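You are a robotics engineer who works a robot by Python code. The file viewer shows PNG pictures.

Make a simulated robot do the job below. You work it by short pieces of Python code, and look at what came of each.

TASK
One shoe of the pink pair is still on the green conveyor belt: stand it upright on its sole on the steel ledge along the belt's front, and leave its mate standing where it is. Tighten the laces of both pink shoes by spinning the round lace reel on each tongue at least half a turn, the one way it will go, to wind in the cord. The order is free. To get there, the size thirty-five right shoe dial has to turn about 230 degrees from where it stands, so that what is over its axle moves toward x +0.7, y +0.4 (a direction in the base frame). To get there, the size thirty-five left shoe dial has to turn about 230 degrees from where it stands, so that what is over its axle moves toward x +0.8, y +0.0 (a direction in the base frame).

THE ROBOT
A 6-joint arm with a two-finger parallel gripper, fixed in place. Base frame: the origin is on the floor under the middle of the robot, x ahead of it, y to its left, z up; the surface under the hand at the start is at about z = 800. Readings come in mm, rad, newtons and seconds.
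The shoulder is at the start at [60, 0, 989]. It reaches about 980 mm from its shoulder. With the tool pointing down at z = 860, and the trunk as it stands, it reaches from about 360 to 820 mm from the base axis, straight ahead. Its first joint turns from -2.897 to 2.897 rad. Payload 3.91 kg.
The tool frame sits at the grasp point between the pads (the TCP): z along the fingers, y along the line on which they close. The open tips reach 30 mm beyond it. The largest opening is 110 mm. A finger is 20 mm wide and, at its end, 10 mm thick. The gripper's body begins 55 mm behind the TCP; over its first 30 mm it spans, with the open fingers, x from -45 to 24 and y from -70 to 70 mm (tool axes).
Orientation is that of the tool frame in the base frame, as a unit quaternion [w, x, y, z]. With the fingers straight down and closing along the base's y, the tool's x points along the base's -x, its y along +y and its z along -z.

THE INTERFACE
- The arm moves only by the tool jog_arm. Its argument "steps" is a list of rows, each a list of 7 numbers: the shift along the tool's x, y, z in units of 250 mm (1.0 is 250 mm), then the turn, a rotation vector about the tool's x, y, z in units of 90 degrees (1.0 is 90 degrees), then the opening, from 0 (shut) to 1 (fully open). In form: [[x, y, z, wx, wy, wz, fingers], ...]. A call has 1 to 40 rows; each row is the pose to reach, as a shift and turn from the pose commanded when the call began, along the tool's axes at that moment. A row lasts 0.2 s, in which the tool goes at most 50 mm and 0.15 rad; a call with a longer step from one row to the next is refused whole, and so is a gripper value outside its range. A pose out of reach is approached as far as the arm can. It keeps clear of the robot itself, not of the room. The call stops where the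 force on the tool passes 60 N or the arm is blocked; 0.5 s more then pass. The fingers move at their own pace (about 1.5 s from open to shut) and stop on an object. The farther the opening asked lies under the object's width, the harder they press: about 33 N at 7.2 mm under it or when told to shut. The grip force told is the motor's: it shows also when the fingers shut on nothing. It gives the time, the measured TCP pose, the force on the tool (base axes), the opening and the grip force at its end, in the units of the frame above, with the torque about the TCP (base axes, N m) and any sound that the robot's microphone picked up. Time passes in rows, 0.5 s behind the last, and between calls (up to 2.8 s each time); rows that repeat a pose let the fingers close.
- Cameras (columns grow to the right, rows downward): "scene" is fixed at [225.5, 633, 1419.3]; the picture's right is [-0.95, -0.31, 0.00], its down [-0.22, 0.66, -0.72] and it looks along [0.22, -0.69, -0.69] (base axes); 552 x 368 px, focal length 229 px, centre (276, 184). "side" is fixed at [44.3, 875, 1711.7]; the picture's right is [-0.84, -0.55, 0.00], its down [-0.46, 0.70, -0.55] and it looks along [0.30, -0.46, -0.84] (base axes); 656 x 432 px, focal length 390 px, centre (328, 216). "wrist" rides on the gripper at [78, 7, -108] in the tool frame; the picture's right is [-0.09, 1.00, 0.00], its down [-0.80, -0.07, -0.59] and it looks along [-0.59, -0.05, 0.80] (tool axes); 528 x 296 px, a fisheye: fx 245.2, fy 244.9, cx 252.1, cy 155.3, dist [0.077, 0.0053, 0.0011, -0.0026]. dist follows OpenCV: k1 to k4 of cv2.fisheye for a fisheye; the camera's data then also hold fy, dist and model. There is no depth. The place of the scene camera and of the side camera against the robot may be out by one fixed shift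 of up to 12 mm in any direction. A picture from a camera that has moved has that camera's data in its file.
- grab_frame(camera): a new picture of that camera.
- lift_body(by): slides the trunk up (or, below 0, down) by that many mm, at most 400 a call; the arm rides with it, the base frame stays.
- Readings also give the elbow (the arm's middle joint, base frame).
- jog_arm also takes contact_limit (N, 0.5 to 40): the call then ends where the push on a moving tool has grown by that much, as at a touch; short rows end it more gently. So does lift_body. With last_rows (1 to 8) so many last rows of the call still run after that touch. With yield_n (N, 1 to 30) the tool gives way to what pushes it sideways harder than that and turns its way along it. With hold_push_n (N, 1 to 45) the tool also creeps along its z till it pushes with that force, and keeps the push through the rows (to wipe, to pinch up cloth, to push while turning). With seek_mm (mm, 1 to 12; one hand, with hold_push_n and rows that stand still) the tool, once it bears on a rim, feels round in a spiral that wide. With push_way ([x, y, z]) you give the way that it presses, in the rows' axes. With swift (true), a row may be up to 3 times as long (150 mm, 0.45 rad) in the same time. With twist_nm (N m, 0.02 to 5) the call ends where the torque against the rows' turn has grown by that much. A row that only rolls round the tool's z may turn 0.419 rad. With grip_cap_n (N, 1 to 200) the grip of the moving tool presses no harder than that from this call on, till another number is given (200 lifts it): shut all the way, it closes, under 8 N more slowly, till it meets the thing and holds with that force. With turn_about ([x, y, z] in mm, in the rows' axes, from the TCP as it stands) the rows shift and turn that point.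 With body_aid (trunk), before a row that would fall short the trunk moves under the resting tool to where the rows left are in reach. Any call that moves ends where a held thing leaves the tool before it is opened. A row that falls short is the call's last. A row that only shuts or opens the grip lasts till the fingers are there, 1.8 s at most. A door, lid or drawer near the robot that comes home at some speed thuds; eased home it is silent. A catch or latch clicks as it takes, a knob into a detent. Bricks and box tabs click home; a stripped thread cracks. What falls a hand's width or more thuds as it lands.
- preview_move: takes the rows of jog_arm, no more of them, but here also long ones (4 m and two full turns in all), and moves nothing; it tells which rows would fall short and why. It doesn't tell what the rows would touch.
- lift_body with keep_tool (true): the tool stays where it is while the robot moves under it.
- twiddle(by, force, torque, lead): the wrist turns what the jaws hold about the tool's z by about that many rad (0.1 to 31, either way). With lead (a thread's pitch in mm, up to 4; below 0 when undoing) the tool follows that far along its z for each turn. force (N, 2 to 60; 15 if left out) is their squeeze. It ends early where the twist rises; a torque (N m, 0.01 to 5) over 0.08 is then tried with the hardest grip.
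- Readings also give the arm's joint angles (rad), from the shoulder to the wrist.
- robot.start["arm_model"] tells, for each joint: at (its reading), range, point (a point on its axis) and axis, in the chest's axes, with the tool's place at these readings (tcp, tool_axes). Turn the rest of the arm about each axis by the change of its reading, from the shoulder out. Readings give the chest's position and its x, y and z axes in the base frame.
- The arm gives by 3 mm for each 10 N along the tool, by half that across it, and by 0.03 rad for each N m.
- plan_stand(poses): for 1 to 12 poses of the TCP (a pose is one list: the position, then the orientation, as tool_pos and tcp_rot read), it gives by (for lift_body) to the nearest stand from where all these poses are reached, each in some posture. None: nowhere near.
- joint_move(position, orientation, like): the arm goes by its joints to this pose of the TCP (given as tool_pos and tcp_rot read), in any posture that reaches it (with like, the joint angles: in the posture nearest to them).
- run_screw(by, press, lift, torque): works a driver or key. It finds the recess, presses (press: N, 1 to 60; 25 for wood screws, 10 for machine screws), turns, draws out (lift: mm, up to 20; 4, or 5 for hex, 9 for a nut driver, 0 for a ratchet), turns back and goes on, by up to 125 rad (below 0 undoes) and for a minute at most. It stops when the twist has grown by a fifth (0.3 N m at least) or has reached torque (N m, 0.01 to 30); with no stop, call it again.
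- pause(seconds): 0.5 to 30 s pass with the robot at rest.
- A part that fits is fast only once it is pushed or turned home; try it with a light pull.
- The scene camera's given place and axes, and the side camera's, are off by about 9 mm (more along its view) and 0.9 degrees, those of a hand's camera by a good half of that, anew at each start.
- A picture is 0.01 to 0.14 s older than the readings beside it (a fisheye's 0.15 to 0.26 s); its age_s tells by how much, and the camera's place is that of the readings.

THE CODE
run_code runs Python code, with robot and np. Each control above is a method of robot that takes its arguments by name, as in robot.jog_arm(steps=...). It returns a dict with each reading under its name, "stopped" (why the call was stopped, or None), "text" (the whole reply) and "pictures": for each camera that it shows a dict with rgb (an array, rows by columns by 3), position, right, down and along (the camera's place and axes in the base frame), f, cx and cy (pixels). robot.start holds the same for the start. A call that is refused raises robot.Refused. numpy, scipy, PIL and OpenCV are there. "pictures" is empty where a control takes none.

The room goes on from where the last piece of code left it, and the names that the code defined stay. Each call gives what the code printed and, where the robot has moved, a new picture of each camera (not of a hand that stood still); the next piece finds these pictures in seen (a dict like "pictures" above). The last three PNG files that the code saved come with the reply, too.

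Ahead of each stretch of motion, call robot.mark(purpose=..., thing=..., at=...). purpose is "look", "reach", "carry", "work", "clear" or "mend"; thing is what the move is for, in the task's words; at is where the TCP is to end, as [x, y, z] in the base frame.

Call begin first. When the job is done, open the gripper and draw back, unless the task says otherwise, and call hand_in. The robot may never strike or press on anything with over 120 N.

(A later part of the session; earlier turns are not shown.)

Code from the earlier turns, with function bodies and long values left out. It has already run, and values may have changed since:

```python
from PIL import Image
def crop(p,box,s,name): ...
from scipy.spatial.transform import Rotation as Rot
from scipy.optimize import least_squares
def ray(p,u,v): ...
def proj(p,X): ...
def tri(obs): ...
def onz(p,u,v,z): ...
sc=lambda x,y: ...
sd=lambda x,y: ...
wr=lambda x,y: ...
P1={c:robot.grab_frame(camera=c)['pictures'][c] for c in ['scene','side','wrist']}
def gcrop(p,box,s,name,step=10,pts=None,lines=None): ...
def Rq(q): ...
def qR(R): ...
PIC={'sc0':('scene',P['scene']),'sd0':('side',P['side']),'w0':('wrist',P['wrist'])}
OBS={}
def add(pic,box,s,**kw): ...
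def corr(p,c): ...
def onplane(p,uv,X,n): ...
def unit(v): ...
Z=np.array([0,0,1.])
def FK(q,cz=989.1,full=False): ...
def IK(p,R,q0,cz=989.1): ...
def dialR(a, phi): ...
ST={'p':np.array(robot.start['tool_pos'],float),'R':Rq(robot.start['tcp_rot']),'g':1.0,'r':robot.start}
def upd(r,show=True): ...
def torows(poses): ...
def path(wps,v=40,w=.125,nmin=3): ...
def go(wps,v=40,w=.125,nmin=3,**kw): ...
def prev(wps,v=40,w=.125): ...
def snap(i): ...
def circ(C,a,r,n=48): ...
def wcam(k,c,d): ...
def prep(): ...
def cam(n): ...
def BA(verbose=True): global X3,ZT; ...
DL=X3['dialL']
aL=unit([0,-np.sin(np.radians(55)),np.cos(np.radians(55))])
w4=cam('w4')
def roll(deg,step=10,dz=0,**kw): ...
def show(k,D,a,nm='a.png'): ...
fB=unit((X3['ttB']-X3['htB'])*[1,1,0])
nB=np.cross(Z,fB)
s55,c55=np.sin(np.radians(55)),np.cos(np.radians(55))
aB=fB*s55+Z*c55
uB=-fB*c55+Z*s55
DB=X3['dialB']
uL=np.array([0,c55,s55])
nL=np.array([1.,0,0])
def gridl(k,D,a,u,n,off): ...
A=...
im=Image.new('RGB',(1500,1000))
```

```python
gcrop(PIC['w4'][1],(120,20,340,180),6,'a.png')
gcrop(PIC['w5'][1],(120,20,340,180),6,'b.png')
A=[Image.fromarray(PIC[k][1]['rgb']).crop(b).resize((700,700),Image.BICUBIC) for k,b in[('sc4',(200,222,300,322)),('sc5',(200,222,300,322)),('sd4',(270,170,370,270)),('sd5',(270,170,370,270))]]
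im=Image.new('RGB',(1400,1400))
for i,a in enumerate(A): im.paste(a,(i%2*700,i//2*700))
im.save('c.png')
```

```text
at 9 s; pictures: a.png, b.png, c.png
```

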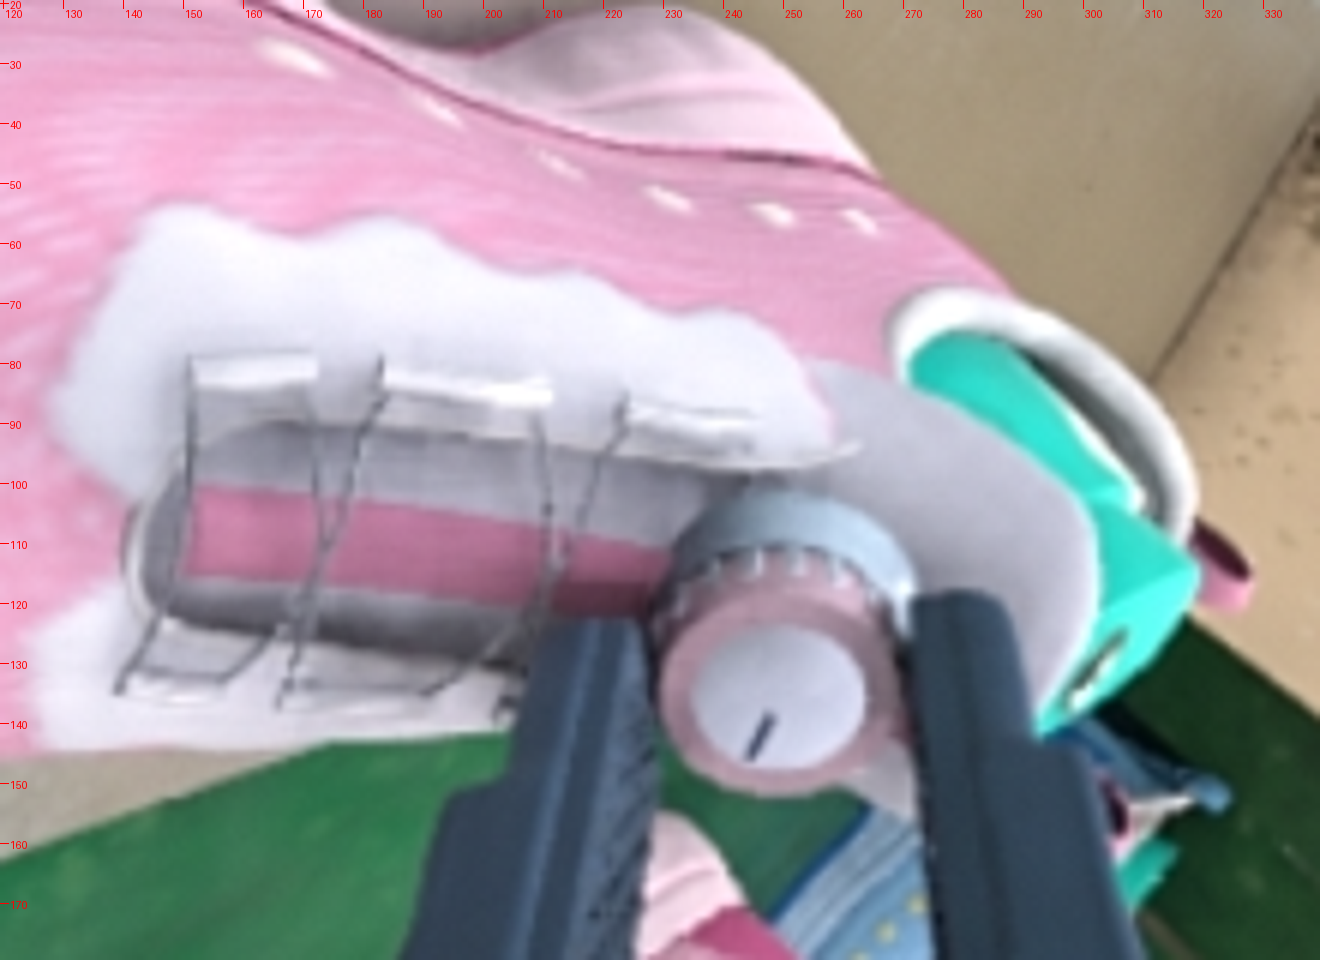

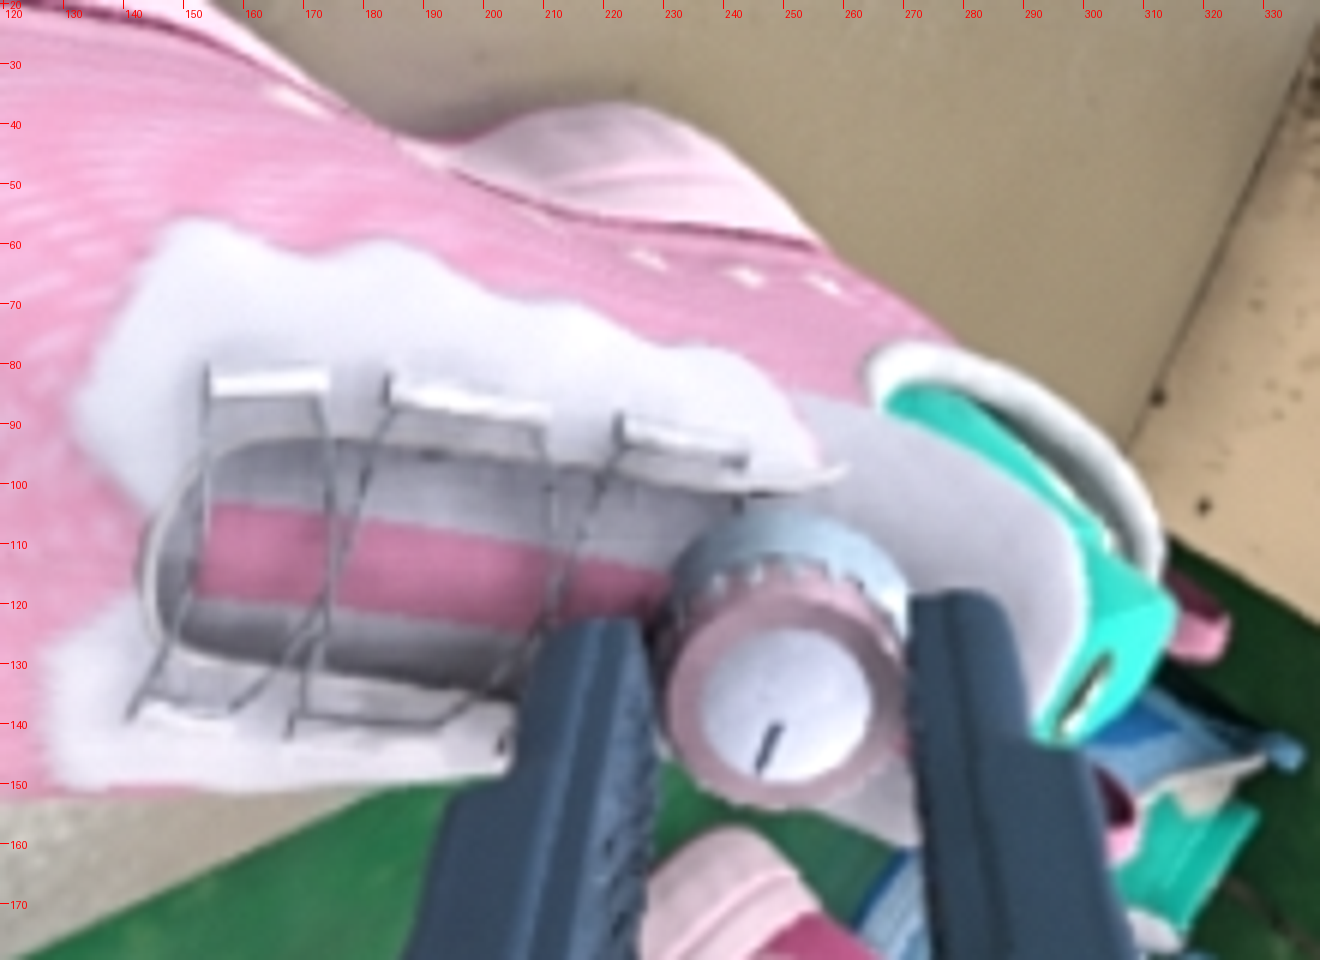

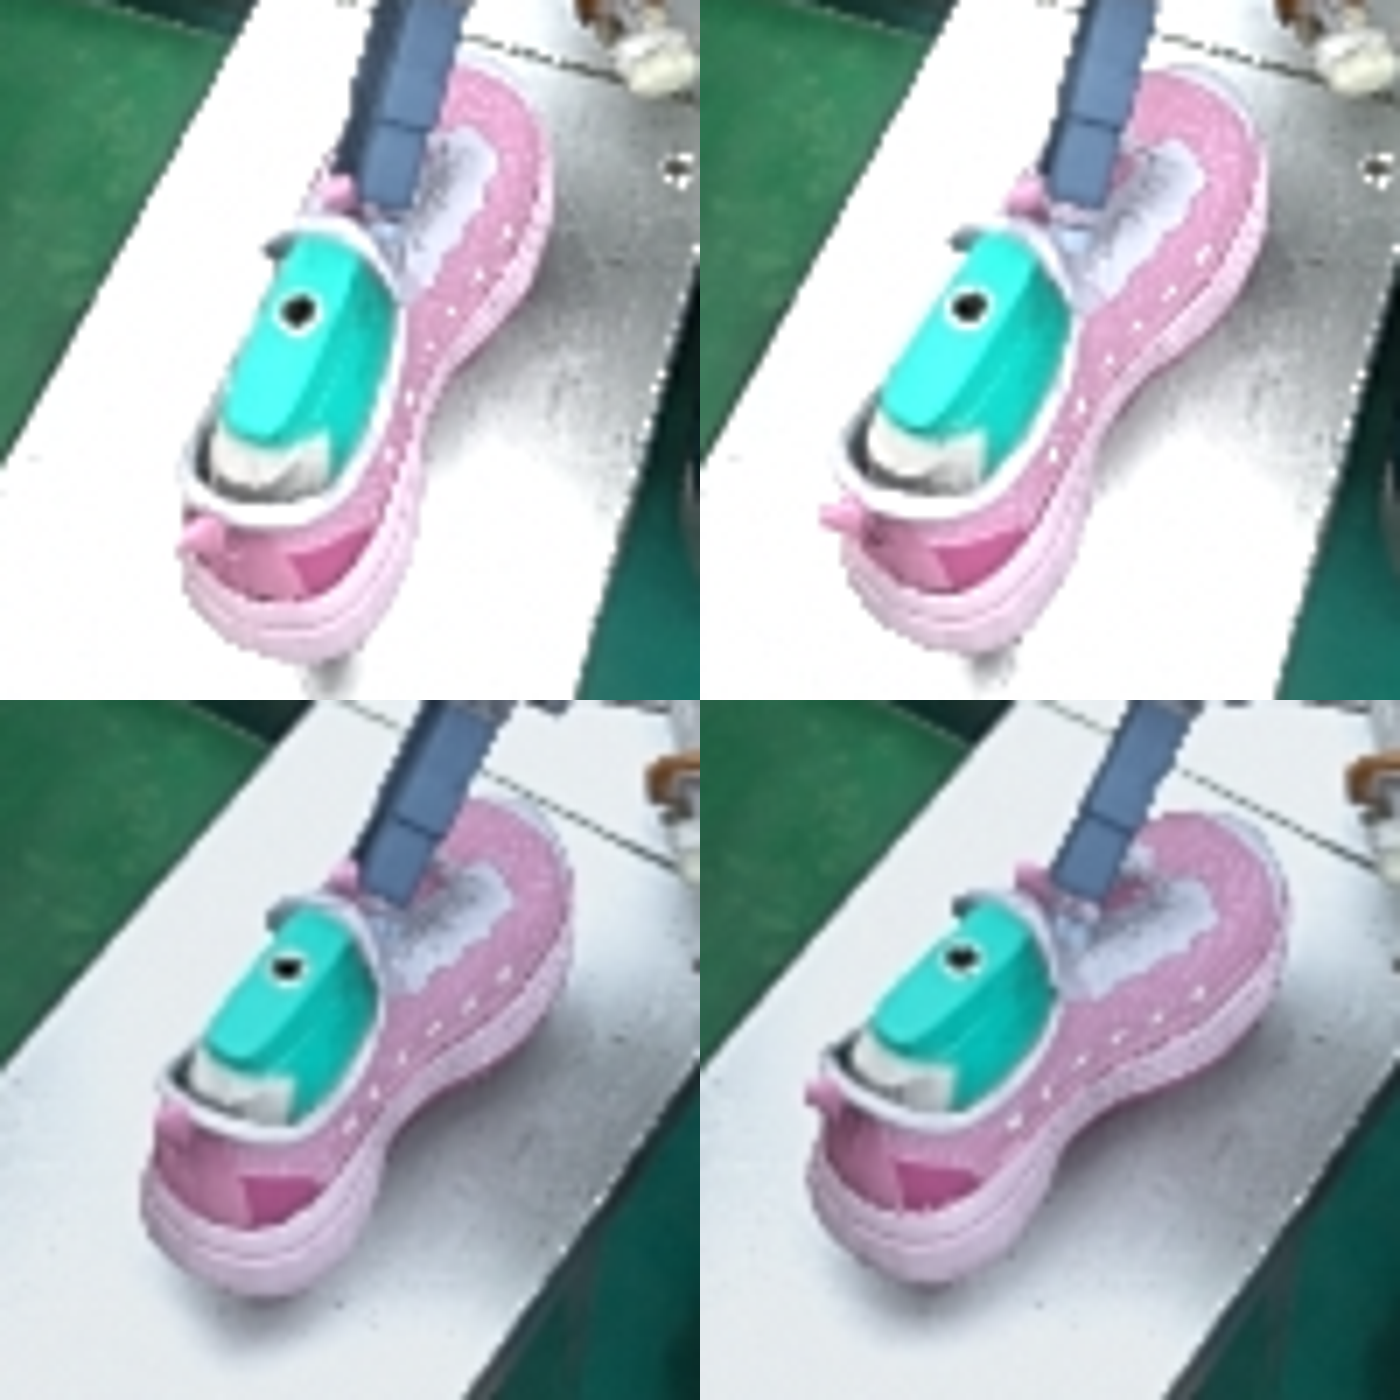

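```python
add('w4',(120,20),6,g1=(626,397),g3=(190,358),g4=(120,688),g2=(499,716),s1=(669,199),s2=(774,213),s3=(860,221),dialL=(778,697),holeL=(1101,666),g5=(381,358),g6=(281,706),s0=(297,56))
add('w3',(180,70),8,g1=(364,133),dialL=(572,534),holeL=(1003,477),g5=(44,82))
add('w2',(0,0),3,g5=(574,201),g6=(525,344),s0=(541,77))
BA()
SH={n:X3[n].copy() for n in ['g1','g2','g3','g4','g5','g6','s0','s1','s2','s3','dialL','holeL','ttL','htL']}; DL=SH['dialL'];print(SH)
def pts(box,s,**kw): return {n:(box[0]+x/s-.5,box[1]+y/s-.5) for n,(x,y) in kw.items()}
def fitshoe(obs,model,x0=None,planar=False):
    c0=model['dialL']; cs={k:cam(k) for k in obs}
    def f(x):
        R=Rot.from_rotvec(x[3:]); r=[]
        for k,o in obs.items():
            for n,uv in o.items(): r.append((proj(cs[k],R.apply(model[n]-c0)+x[:3])[0]-uv)/(1 if n[:2] in('ht','tt') else .4))
        if planar: r.append(x[3:5]/.004)
        return np.concatenate(r)
    s=least_squares(f,np.r_[c0,0,0,0] if x0 is None else x0,loss='soft_l1'); print('dial',s.x[:3],'rot deg',np.degrees(s.x[3:]),'rms',np.sqrt(np.mean(s.fun**2))*.4)
    return s.x[:3],Rot.from_rotvec(s.x[3:]).as_matrix()
o5={'w5':pts((120,20),6,g1=(620,416),g3=(208,367),g4=(130,718),g2=(500,752),s1=(647,259),s2=(744,276),s3=(826,285),dialL=(787,705),holeL=(1088,690),g5=(388,374),g6=(290,737),s0=(300,101)),
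 'sc5':pts((200,222),7,holeL=(267,307),htL=(140,517)),'sd5':pts((270,170),7,holeL=(262,258),htL=(122,395))}
D5,R5=fitshoe(o5,SH)
def markang(k,c,tip,D,R):
    a=R@aL; A=onplane(cam(k),c,D,a);B=onplane(cam(k),tip,D,a); v=R.T@(B-A); return np.degrees(np.arctan2(v@nL,v@uL))%360
m=pts((120,20),6,c=(778,697),t=(750,760),i=(772,714));print('mark4',markang('w4',m['c'],m['t'],DL,np.eye(3)),markang('w4',m['i'],m['t'],DL,np.eye(3)))
m=pts((120,20),6,c=(787,705),t=(759,773),i=(778,724));print('mark5',markang('w5',m['c'],m['t'],D5,R5),markang('w5',m['i'],m['t'],D5,R5))
m=pts((215,75),14,c=(433,575),t=(372,703),i=(414,606));print('mark2',markang('w2',m['c'],m['t'],DL,np.eye(3)),markang('w2',m['i'],m['t'],DL,np.eye(3)))
for k,D,R,wd in(('w3',DL,np.eye(3),37.5),('w4',DL,np.eye(3),26.8),('w5',D5,R5,26.2)):
    w=cam(k);print(k,'dial in tool',w['tR'].T@(D-w['tp']),'axis',w['tR'].T@R@aL)
    for x in(-10,10):
        for y in(wd/2,wd/2+10,-wd/2,-wd/2-10):
            v=R.T@(w['tp']+w['tR']@[x,y,30]-D); print('  ',x,y,np.round([v@nL,v@uL,-v@aL],1))
```

```text
{'scene': [9.1036, 9.2022, -19.7377, -0.0177, -0.0061, -0.0047], 'side': [2.9555, 1.2375, -9.3072, -0.0059, 0.0104, 0.0012], 'wrist': [2.6683, -4.6113, 0.5626, -0.0052, -0.007, -0.0031]} [801.275  -1.529   1.306  -0.669] 51.39241703838735
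{'w0': [-0.2, 0.3, -0.2], 'w1': [-0.0, -1.2, -0.1], 'w2': [0.1, 0.2, 0.0], 'w3': [0.5, -0.0, -0.0], 'w4': [-0.3, 0.2, 0.1], 'w5': [-0.0, 0.0, -0.0]}
[('p1', 'sc0', [-0.7, 0.7]), ('htL', 'sd0', [-1.0, -1.1]), ('lc', 'w0', [1.1, 0.5]), ('htL', 'w1', [-0.7, -1.5]), ('holeL', 'w3', [-0.6, 1.3])]
{'g1': array([338.701, 382.043, 886.404]), 'g2': array([377.128, 379.724, 888.811]), 'g3': array([342.153, 344.666, 867.266]), 'g4': array([375.571, 341.922, 871.152]), 'g5': array([340.902, 362.432, 872.473]), 'g6': array([372.546, 352.421, 882.178]), 's0': array([320.918, 363.935, 847.09 ]), 's1': array([330.03 , 418.489, 857.199]), 's2': array([329.658, 438.427, 860.006]), 's3': array([329.426, 461.092, 859.96 ]), 'dialL': array([359.209, 390.171, 912.87 ]), 'holeL': array([358.718, 449.158, 928.119]), 'ttL': array([358.887, 415.113, 943.452]), 'htL': array([359.407, 521.218, 927.753])}
dial [361.243 390.947 912.792] rot deg [-0.419  0.163 -8.599] rms 0.5614947825108568
mark4 86.16336380646958 87.54015593092531
mark5 87.70234797618069 86.62445730346151
mark2 88.6321539538821 86.8064156131512
w3 dial in tool [ 0.346  1.028 24.061] axis [ 0.003 -0.004 -1.   ]
   -10 18.75 [ 0.1 20.5  6. ]
   -10 28.75 [-4.9 29.2  6.1]
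   -10 -18.75 [ 18.8 -12.    5.9]
   -10 -28.75 [ 23.8 -20.7   5.9]
   10 18.75 [-17.2  10.5   6. ]
   10 28.75 [-22.2  19.2   6. ]
   10 -18.75 [  1.5 -22.    5.8]
   10 -28.75 [  6.5 -30.7   5.8]
w4 dial in tool [ 0.579 -0.098 24.139] axis [ 0.004 -0.005 -1.   ]
   -10 13.4 [ 2.4 16.9  6. ]
   -10 23.4 [-2.6 25.6  6. ]
   -10 -13.4 [15.8 -6.3  5.8]
   -10 -23.4 [ 20.8 -15.    5.8]
   10 13.4 [-14.9   7.    5.9]
   10 23.4 [-19.9  15.6   5.9]
   10 -13.4 [ -1.5 -16.3   5.8]
   10 -23.4 [  3.4 -24.9   5.7]
w5 dial in tool [-1.082  0.568 24.871] axis [ 0.11   0.065 -0.992]
   -10 13.1 [ 1.3 15.3  5.3]
   -10 23.1 [-3.4 24.1  4.6]
   -10 -13.1 [13.5 -7.8  7. ]
   -10 -23.1 [ 18.2 -16.6   7.6]
   10 13.1 [-16.2   5.8   3.1]
   10 23.1 [-20.9  14.6   2.4]
   10 -13.1 [ -3.9 -17.3   4.8]
   10 -23.1 [  0.7 -26.1   5.4]
at 9 s; pictures: none, as the robot has not moved
```

```python
def loc(X): v=X-DL; return np.round([v@nL,v@uL,-v@aL],1)
w4=cam('w4')
for n,uv in pts((120,20),6,st0=(650,580),st1=(600,575),st2=(500,563),st3=(400,548),st4=(300,535),x1=(552,580),x2=(325,555)).items(): print(n,loc(onplane(w4,uv,DL,nL)))
for n in SH: print(n,loc(SH[n]))
def symtri(c,uv1,uv2):
    f=lambda x:np.r_[proj(c,x)[0]-uv1,proj(c,x-2*((x-DL)@nL)*nL)[0]-uv2]
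    s=least_squares(f,DL-nL*10); return loc(s.x),np.round(s.fun,1)
q=pts((120,20),6,a=(618,430),b=(515,700),c=(537,415),d=(432,692),e=(376,405),f=(293,686))
print(symtri(w4,q['a'],q['b']),symtri(w4,q['c'],q['d']),symtri(w4,q['e'],q['f']))
def prof(k,D,a,u,n,off):
    L=[]
    for d in (0,5,10,15): L.append((proj(cam(k),[D+n*off-a*d+u*r for r in np.arange(-50,51,10)]),'red' if d==0 else 'blue'))
    for r in (-40,-30,-20,20,30,40): L.append((proj(cam(k),[D+n*off-a*d+u*r for d in(0,15)]),'black'))
    return L
gcrop(PIC['w2'][1],(240,90,310,150),18,'a.png',lines=prof('w2',DL,aL,uL,nL,5))
gcrop(PIC['w1'][1],(215,45,290,100),16,'b.png',lines=prof('w1',DL,aL,uL,nL,5))
gcrop(PIC['w1'][1],(315,75,380,150),16,'c.png')
```

```text
st0 [  0.  -15.8  13.7]
st1 [  0.  -21.2  10.5]
st2 [  0.  -31.6   5. ]
st3 [  0.  -41.5   0.4]
st4 [  0.  -50.7  -4.1]
x1 [  0.  -25.9   5.6]
x2 [  0.  -47.6  -6. ]
g1 [-20.5 -26.3   8.5]
g2 [ 17.9 -25.7   5.2]
g3 [-17.1 -63.5 -11.1]
g4 [ 16.4 -61.8 -15.6]
g5 [-18.3 -49.    0.4]
g6 [ 13.3 -46.8 -13.3]
s0 [-38.3 -68.9  16.2]
s1 [-29.2 -29.4  55.1]
s2 [-29.6 -15.6  69.9]
s3 [-29.8  -2.7  88.4]
dialL [0. 0. 0.]
holeL [-0.5 46.3 39.6]
ttL [-0.3 39.4  2.9]
htL [ 0.2 87.4 98.8]
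(array([-17.3, -25.2,   8.1]), array([ 0.7,  0.3, -0.7, -0.3])) (array([-17.4, -33.5,   3.9]), array([ 0.,  0., -0., -0.])) (array([-16.4, -47.2,  -5.3]), array([ 0.3,  0.1, -0.3, -0.1]))
at 9 s; pictures: a.png, b.png, c.png
```

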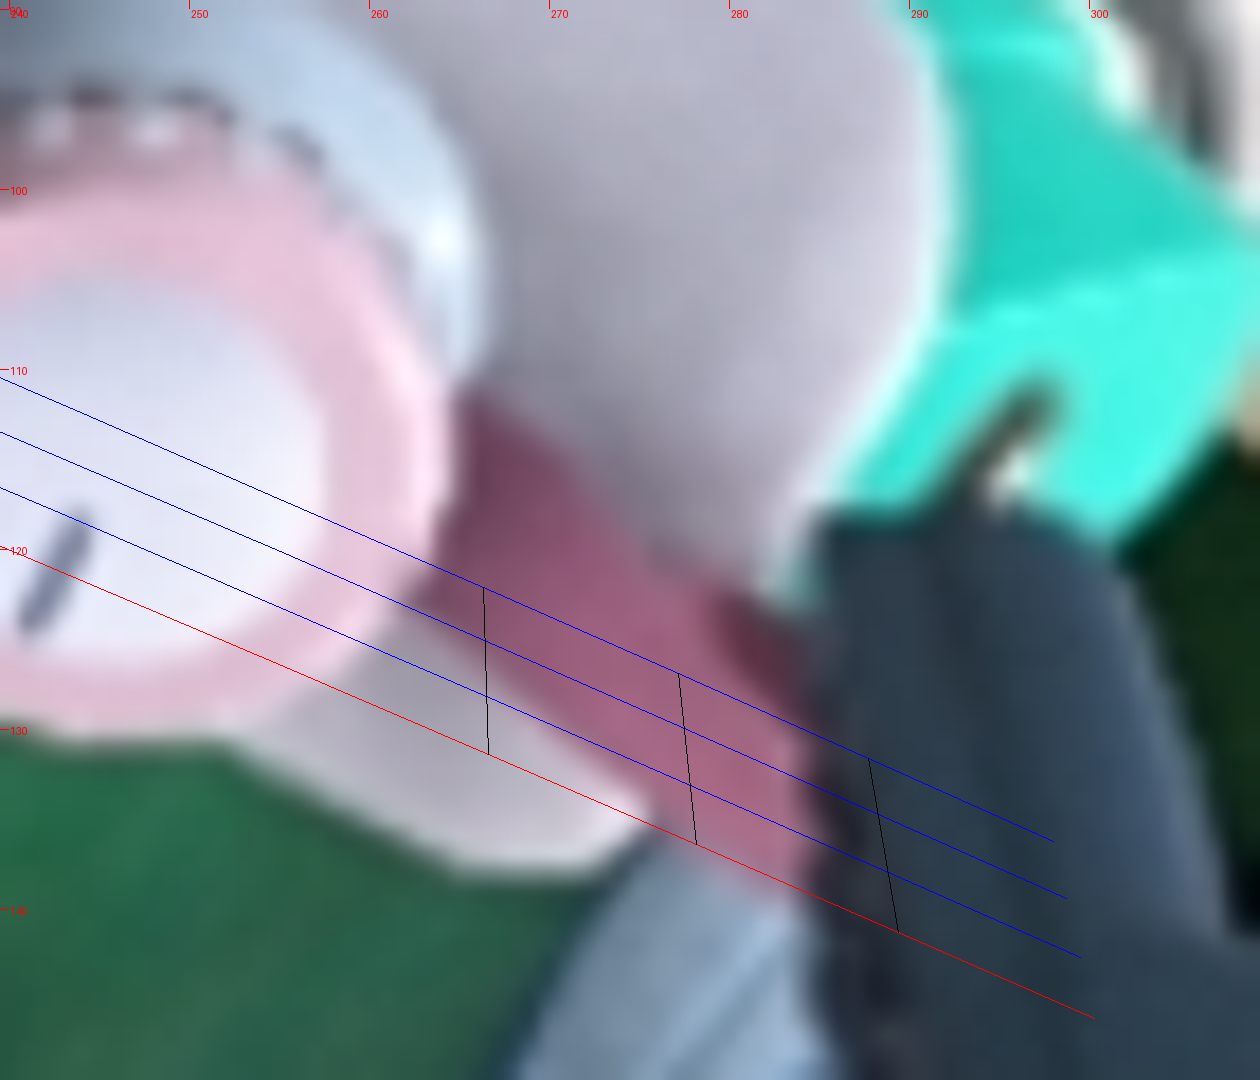

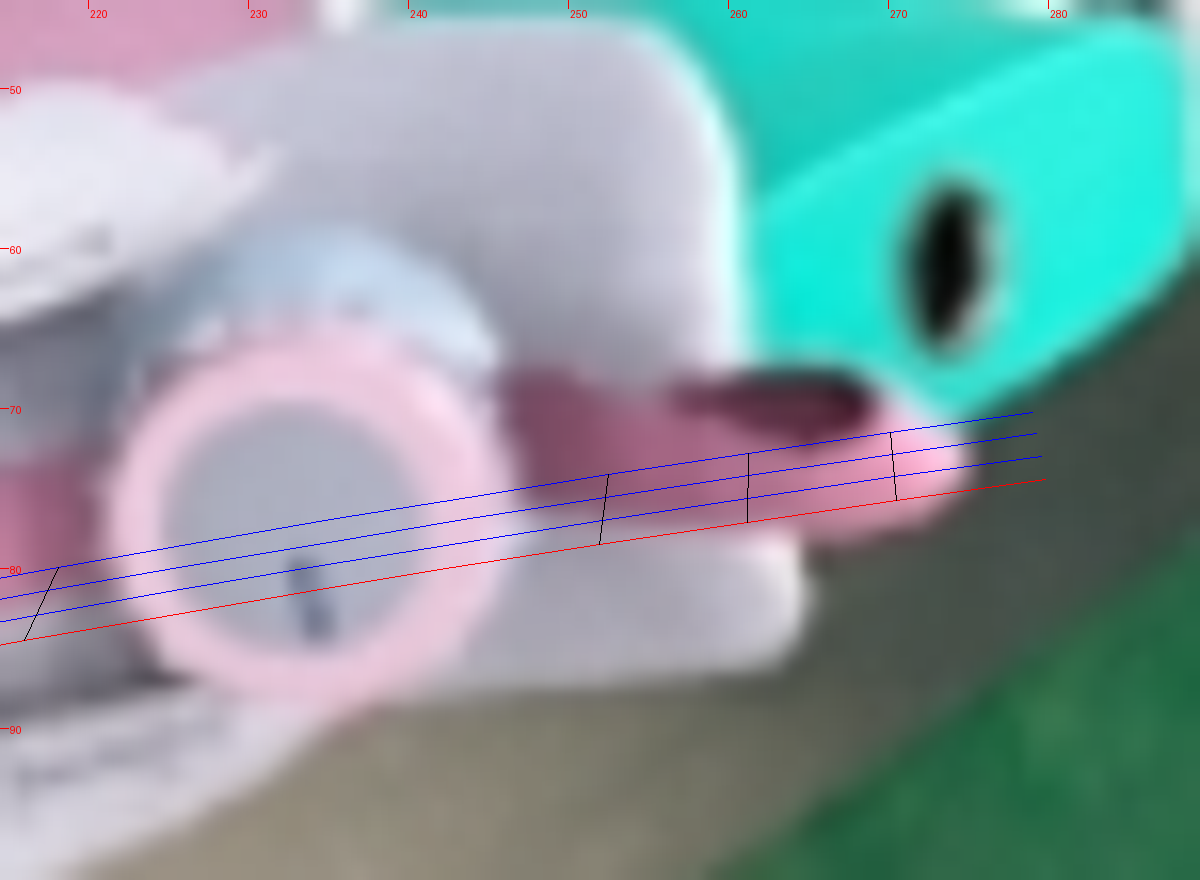

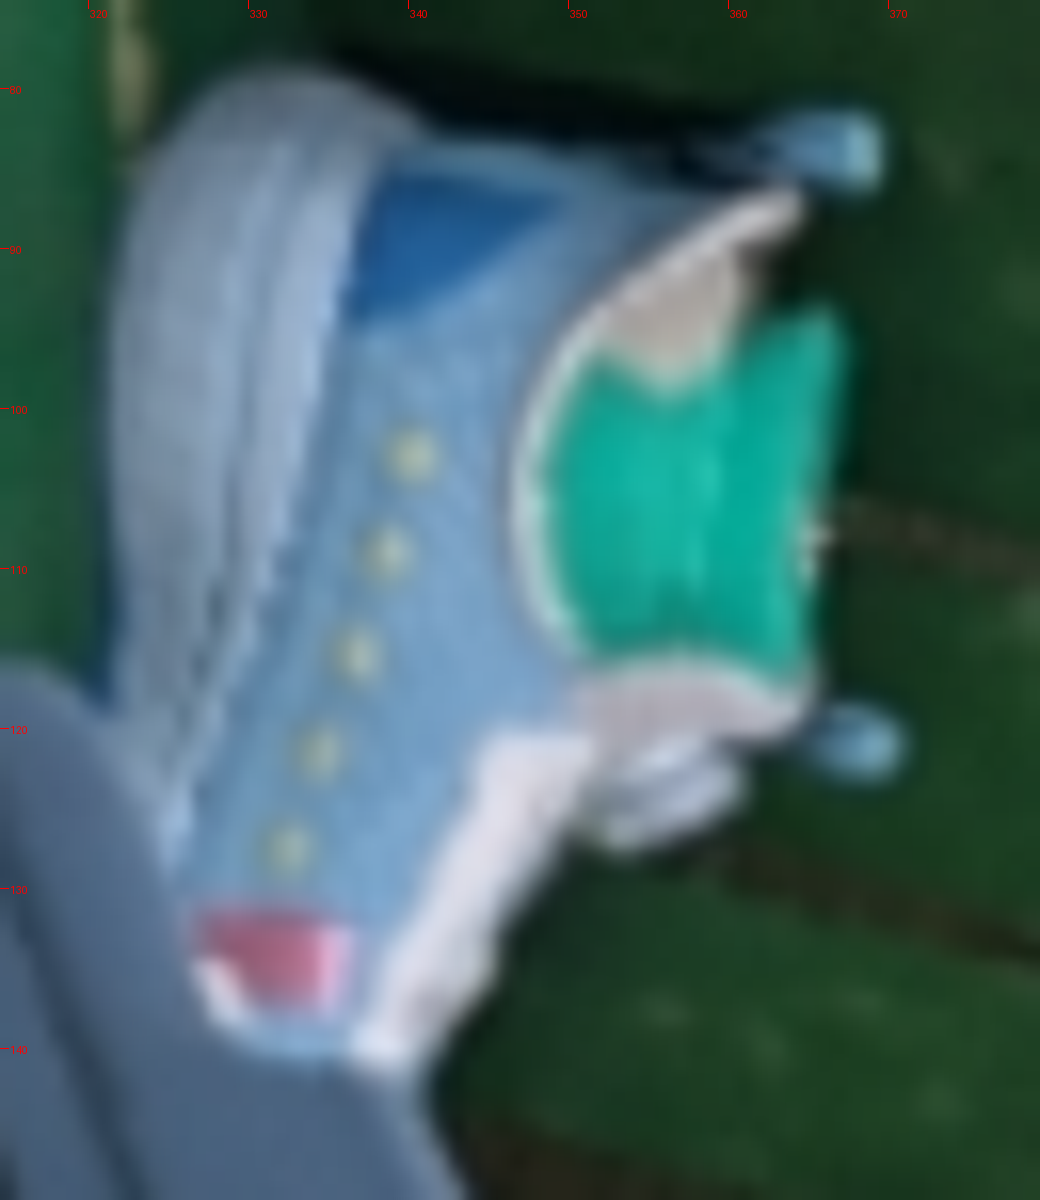

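```python
robot.mark(purpose='mend',thing='pink shoe on the ledge',at=ST['p'].tolist())
roll(-12,step=2.5); snap(6)
gcrop(PIC['w6'][1],(120,20,340,180),6,'a.png')
def quad(i,j,nm='c.png',b1=(200,222,300,322),b2=(270,170,370,270)):
    A=[Image.fromarray(PIC[k][1]['rgb']).crop(b).resize((700,700),Image.BICUBIC) for k,b in[(f'sc{i}',b1),(f'sc{j}',b1),(f'sd{i}',b2),(f'sd{j}',b2)]]
    im=Image.new('RGB',(1400,1400))
    for i,a in enumerate(A): im.paste(a,(i%2*700,i//2*700))
    im.save(nm)
quad(5,6)
```

```text
time_s: 9.7
tool_pos: [361.3, 369.3, 926.8]
tcp_rot: [0.116, -0.223, 0.86, 0.444]
wrist_force: [0.9, -4.3, -0.4]
moment: [-0.12, -0.05, -0.07]
grip_width: 11.2
grip_force: 0.1
joint angles: [-0.592, 0.314, 0.0, 2.353, 1.777, 0.763, -1.499]
elbow: [192.1, 87.3, 1357.0]
joints allow a turn about the tool's z of: [4.363, -1.396]
trunk travel left (down, up): [-414.0, 196.0]
chest position: [0.5, -0.6, 989.1]
chest axes: [[1.0, 0.0, 0.0001], [0.0, 1.0, 0.0004], [-0.0001, -0.0004, 1.0]]
stopped in row 3: the held thing left the tool; the commanded pose is now the measured one
at 10 s; pictures: scene, wrist, side, a.png, c.png
```

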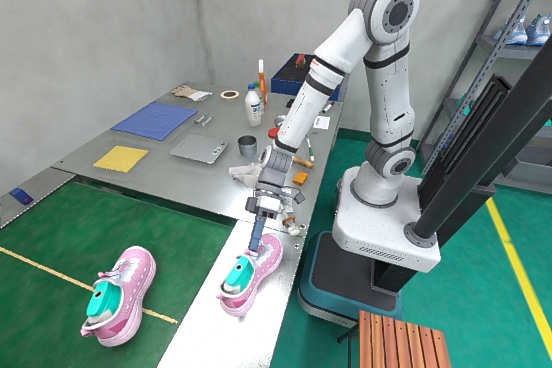

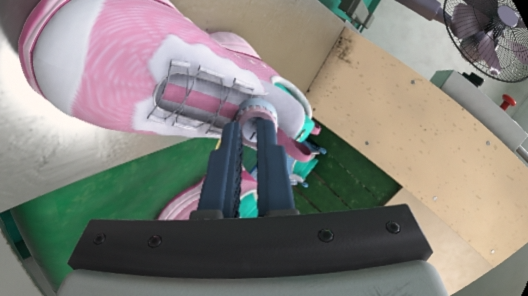

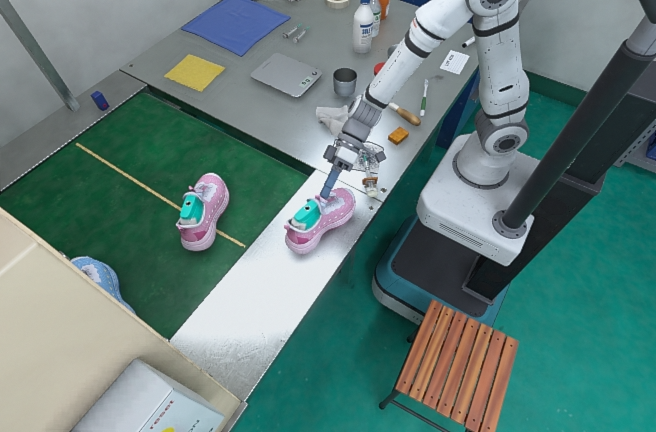

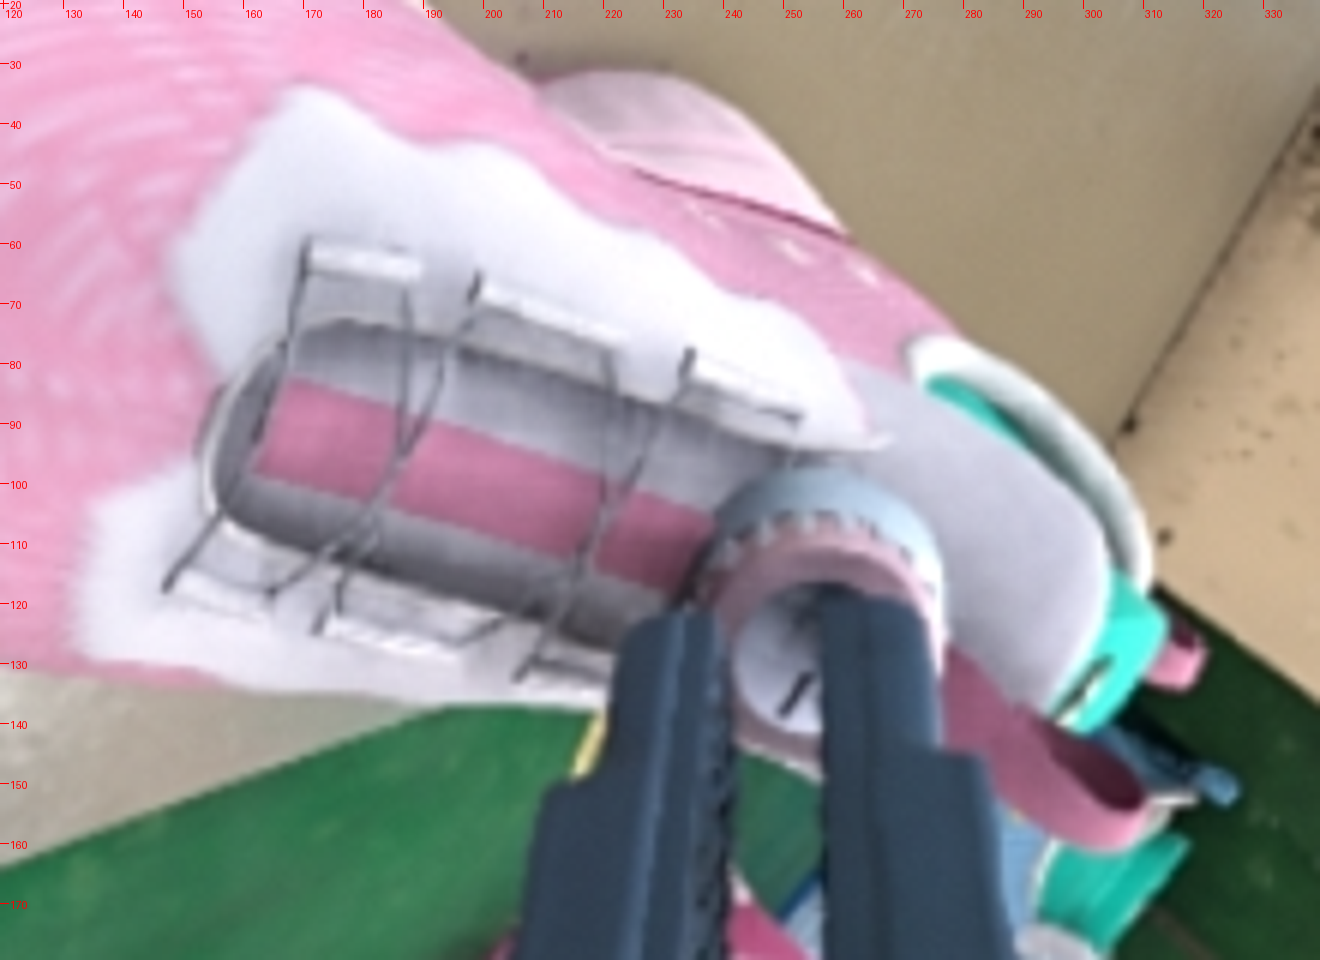

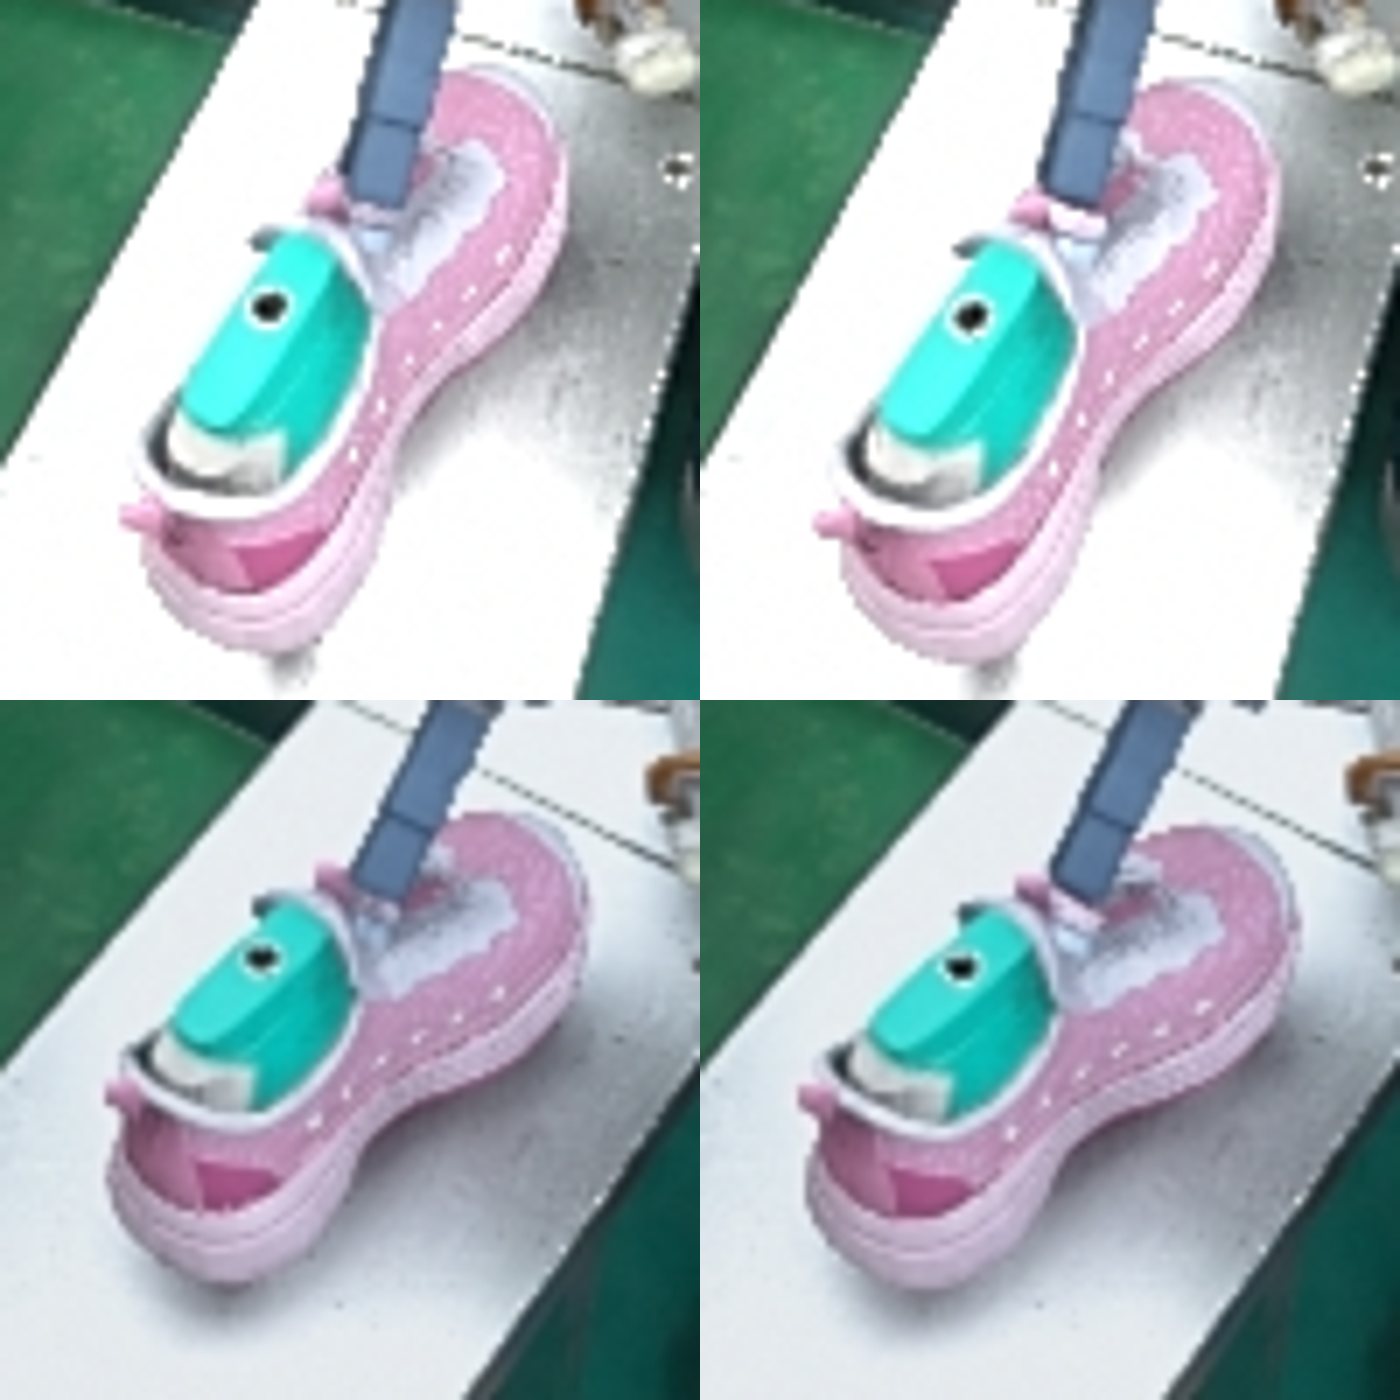

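```python
o6={'w6':pts((120,20),6,g1=(690,350),g3=(307,240),g4=(166,587),g2=(519,679),s1=(706,213),s2=(796,251),s3=(866,270),holeL=(1089,685),g5=(478,273),g6=(316,631)),
 'sc6':pts((200,222),7,holeL=(270,316),htL=(134,522)),'sd6':pts((270,170),7,holeL=(261,267),htL=(116,401))}
o4={'w4':{n:OBS[n]['w4'] for n in SH if 'w4' in OBS[n]}}
# refine shoe model with mirror symmetry of the lace guides
def refine(extra):
    names=list(SH); base={n:OBS[n] for n in names}; cs={k:cam(k) for k in PIC}
    def f(x):
        M=dict(zip(names,x[:3*len(names)].reshape(-1,3))); r=[]
        for n in names:
            sg=1 if n[:2] in('ht','tt') else .4
            for k,uv in base[n].items(): r.append((proj(cs[k],M[n])[0]-uv)/sg)
            for j,o in enumerate(extra):
                y=x[3*len(names)+6*j:][:6]
                for k in o:
                    if n in o[k]: r.append((proj(cs[k],Rot.from_rotvec(y[3:]).apply(M[n]-M['dialL'])+y[:3])[0]-o[k][n])/sg)
        for j in range(len(extra)): r.append(x[3*len(names)+6*j:][3:5]/.01)
        for a,b in(('g1','g2'),('g3','g4'),('g5','g6')): r.append((M[a]-M[b])[1:]/1.)
        return np.concatenate(r)
    s=least_squares(f,np.r_[np.ravel([SH[n] for n in names]),np.tile(np.r_[DL,0,0,-.15],len(extra))],loss='soft_l1',x_scale='jac')
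    return dict(zip(names,s.x[:3*len(names)].reshape(-1,3)))
SH=refine([o5,o6]);DL=SH['dialL'];print(DL,{n:loc(v).tolist() for n,v in SH.items()})
D6,R6=fitshoe(o6,SH)
m=pts((120,20),6,t=(783,712),i=(808,675));print('mark6',markang('w6',m['i'],m['t'],D6,R6))
w=cam('w6');print('dial in tool',w['tR'].T@(D6-w['tp']))
for x in(-10,0,10):
    for y in(5.6,-5.6):
        v=R6.T@(w['tp']+w['tR']@[x,y,30]-D6); print('  ',x,y,np.round([v@nL,v@uL,-v@aL],1))
gcrop(PIC['w6'][1],(230,90,320,170),14,'a.png',lines=prof('w6',D6,R6@aL,R6@uL,R6@nL,5.5)+[(proj(w,circ(D6-R6@aL*d,R6@aL,r)),c) for d,r,c in[(0,9,'black'),(8.5,13.5,'green'),(18,15,'blue')]])
gcrop(PIC['w6'][1],(230,90,320,170),14,'b.png',lines=prof('w6',D6,R6@aL,R6@uL,R6@nL,-5.5))
g=(255*(PIC['w2'][1]['rgb']/255.)**.6).astype('uint8');gcrop(g,(170,105,330,190),9,'c.png',lines=[(proj(cam('w2'),[cam('w2')['tp']+cam('w2')['tR']@[x,y,z] for x,z in[(10,0),(10,30),(-10,30),(-10,0)]]),'red') for y in(-21.7,21.7,-31.7,31.7)])
```

```text
[359.096 390.074 912.922] {'g1': [-20.6, -26.4, 8.2], 'g2': [20.4, -26.0, 8.2], 'g3': [-18.4, -62.5, -14.1], 'g4': [17.5, -62.3, -14.2], 'g5': [-20.4, -48.3, -4.7], 'g6': [19.8, -47.9, -4.6], 's0': [-39.0, -68.0, 13.0], 's1': [-29.1, -29.4, 55.3], 's2': [-29.4, -15.5, 69.9], 's3': [-30.1, -2.6, 86.8], 'dialL': [0.0, 0.0, 0.0], 'holeL': [-0.2, 46.5, 40.3], 'ttL': [-0.2, 39.4, 3.0], 'htL': [-0.8, 87.1, 99.6]}
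dial [356.935 394.191 912.445] rot deg [ 0.05   0.127 -9.931] rms 0.26565778348862684
mark6 92.2493974126188
dial in tool [ 2.253  4.189 29.   ]
   -10 5.6 [9.  8.2 2.4]
   -10 -5.6 [15.4 -1.   3.2]
   0 5.6 [0.9 2.4 1.2]
   0 -5.6 [ 7.2 -6.8  1.9]
   10 5.6 [-7.2 -3.3 -0. ]
   10 -5.6 [ -0.9 -12.5   0.7]
at 10 s; pictures: a.png, b.png, c.png
```

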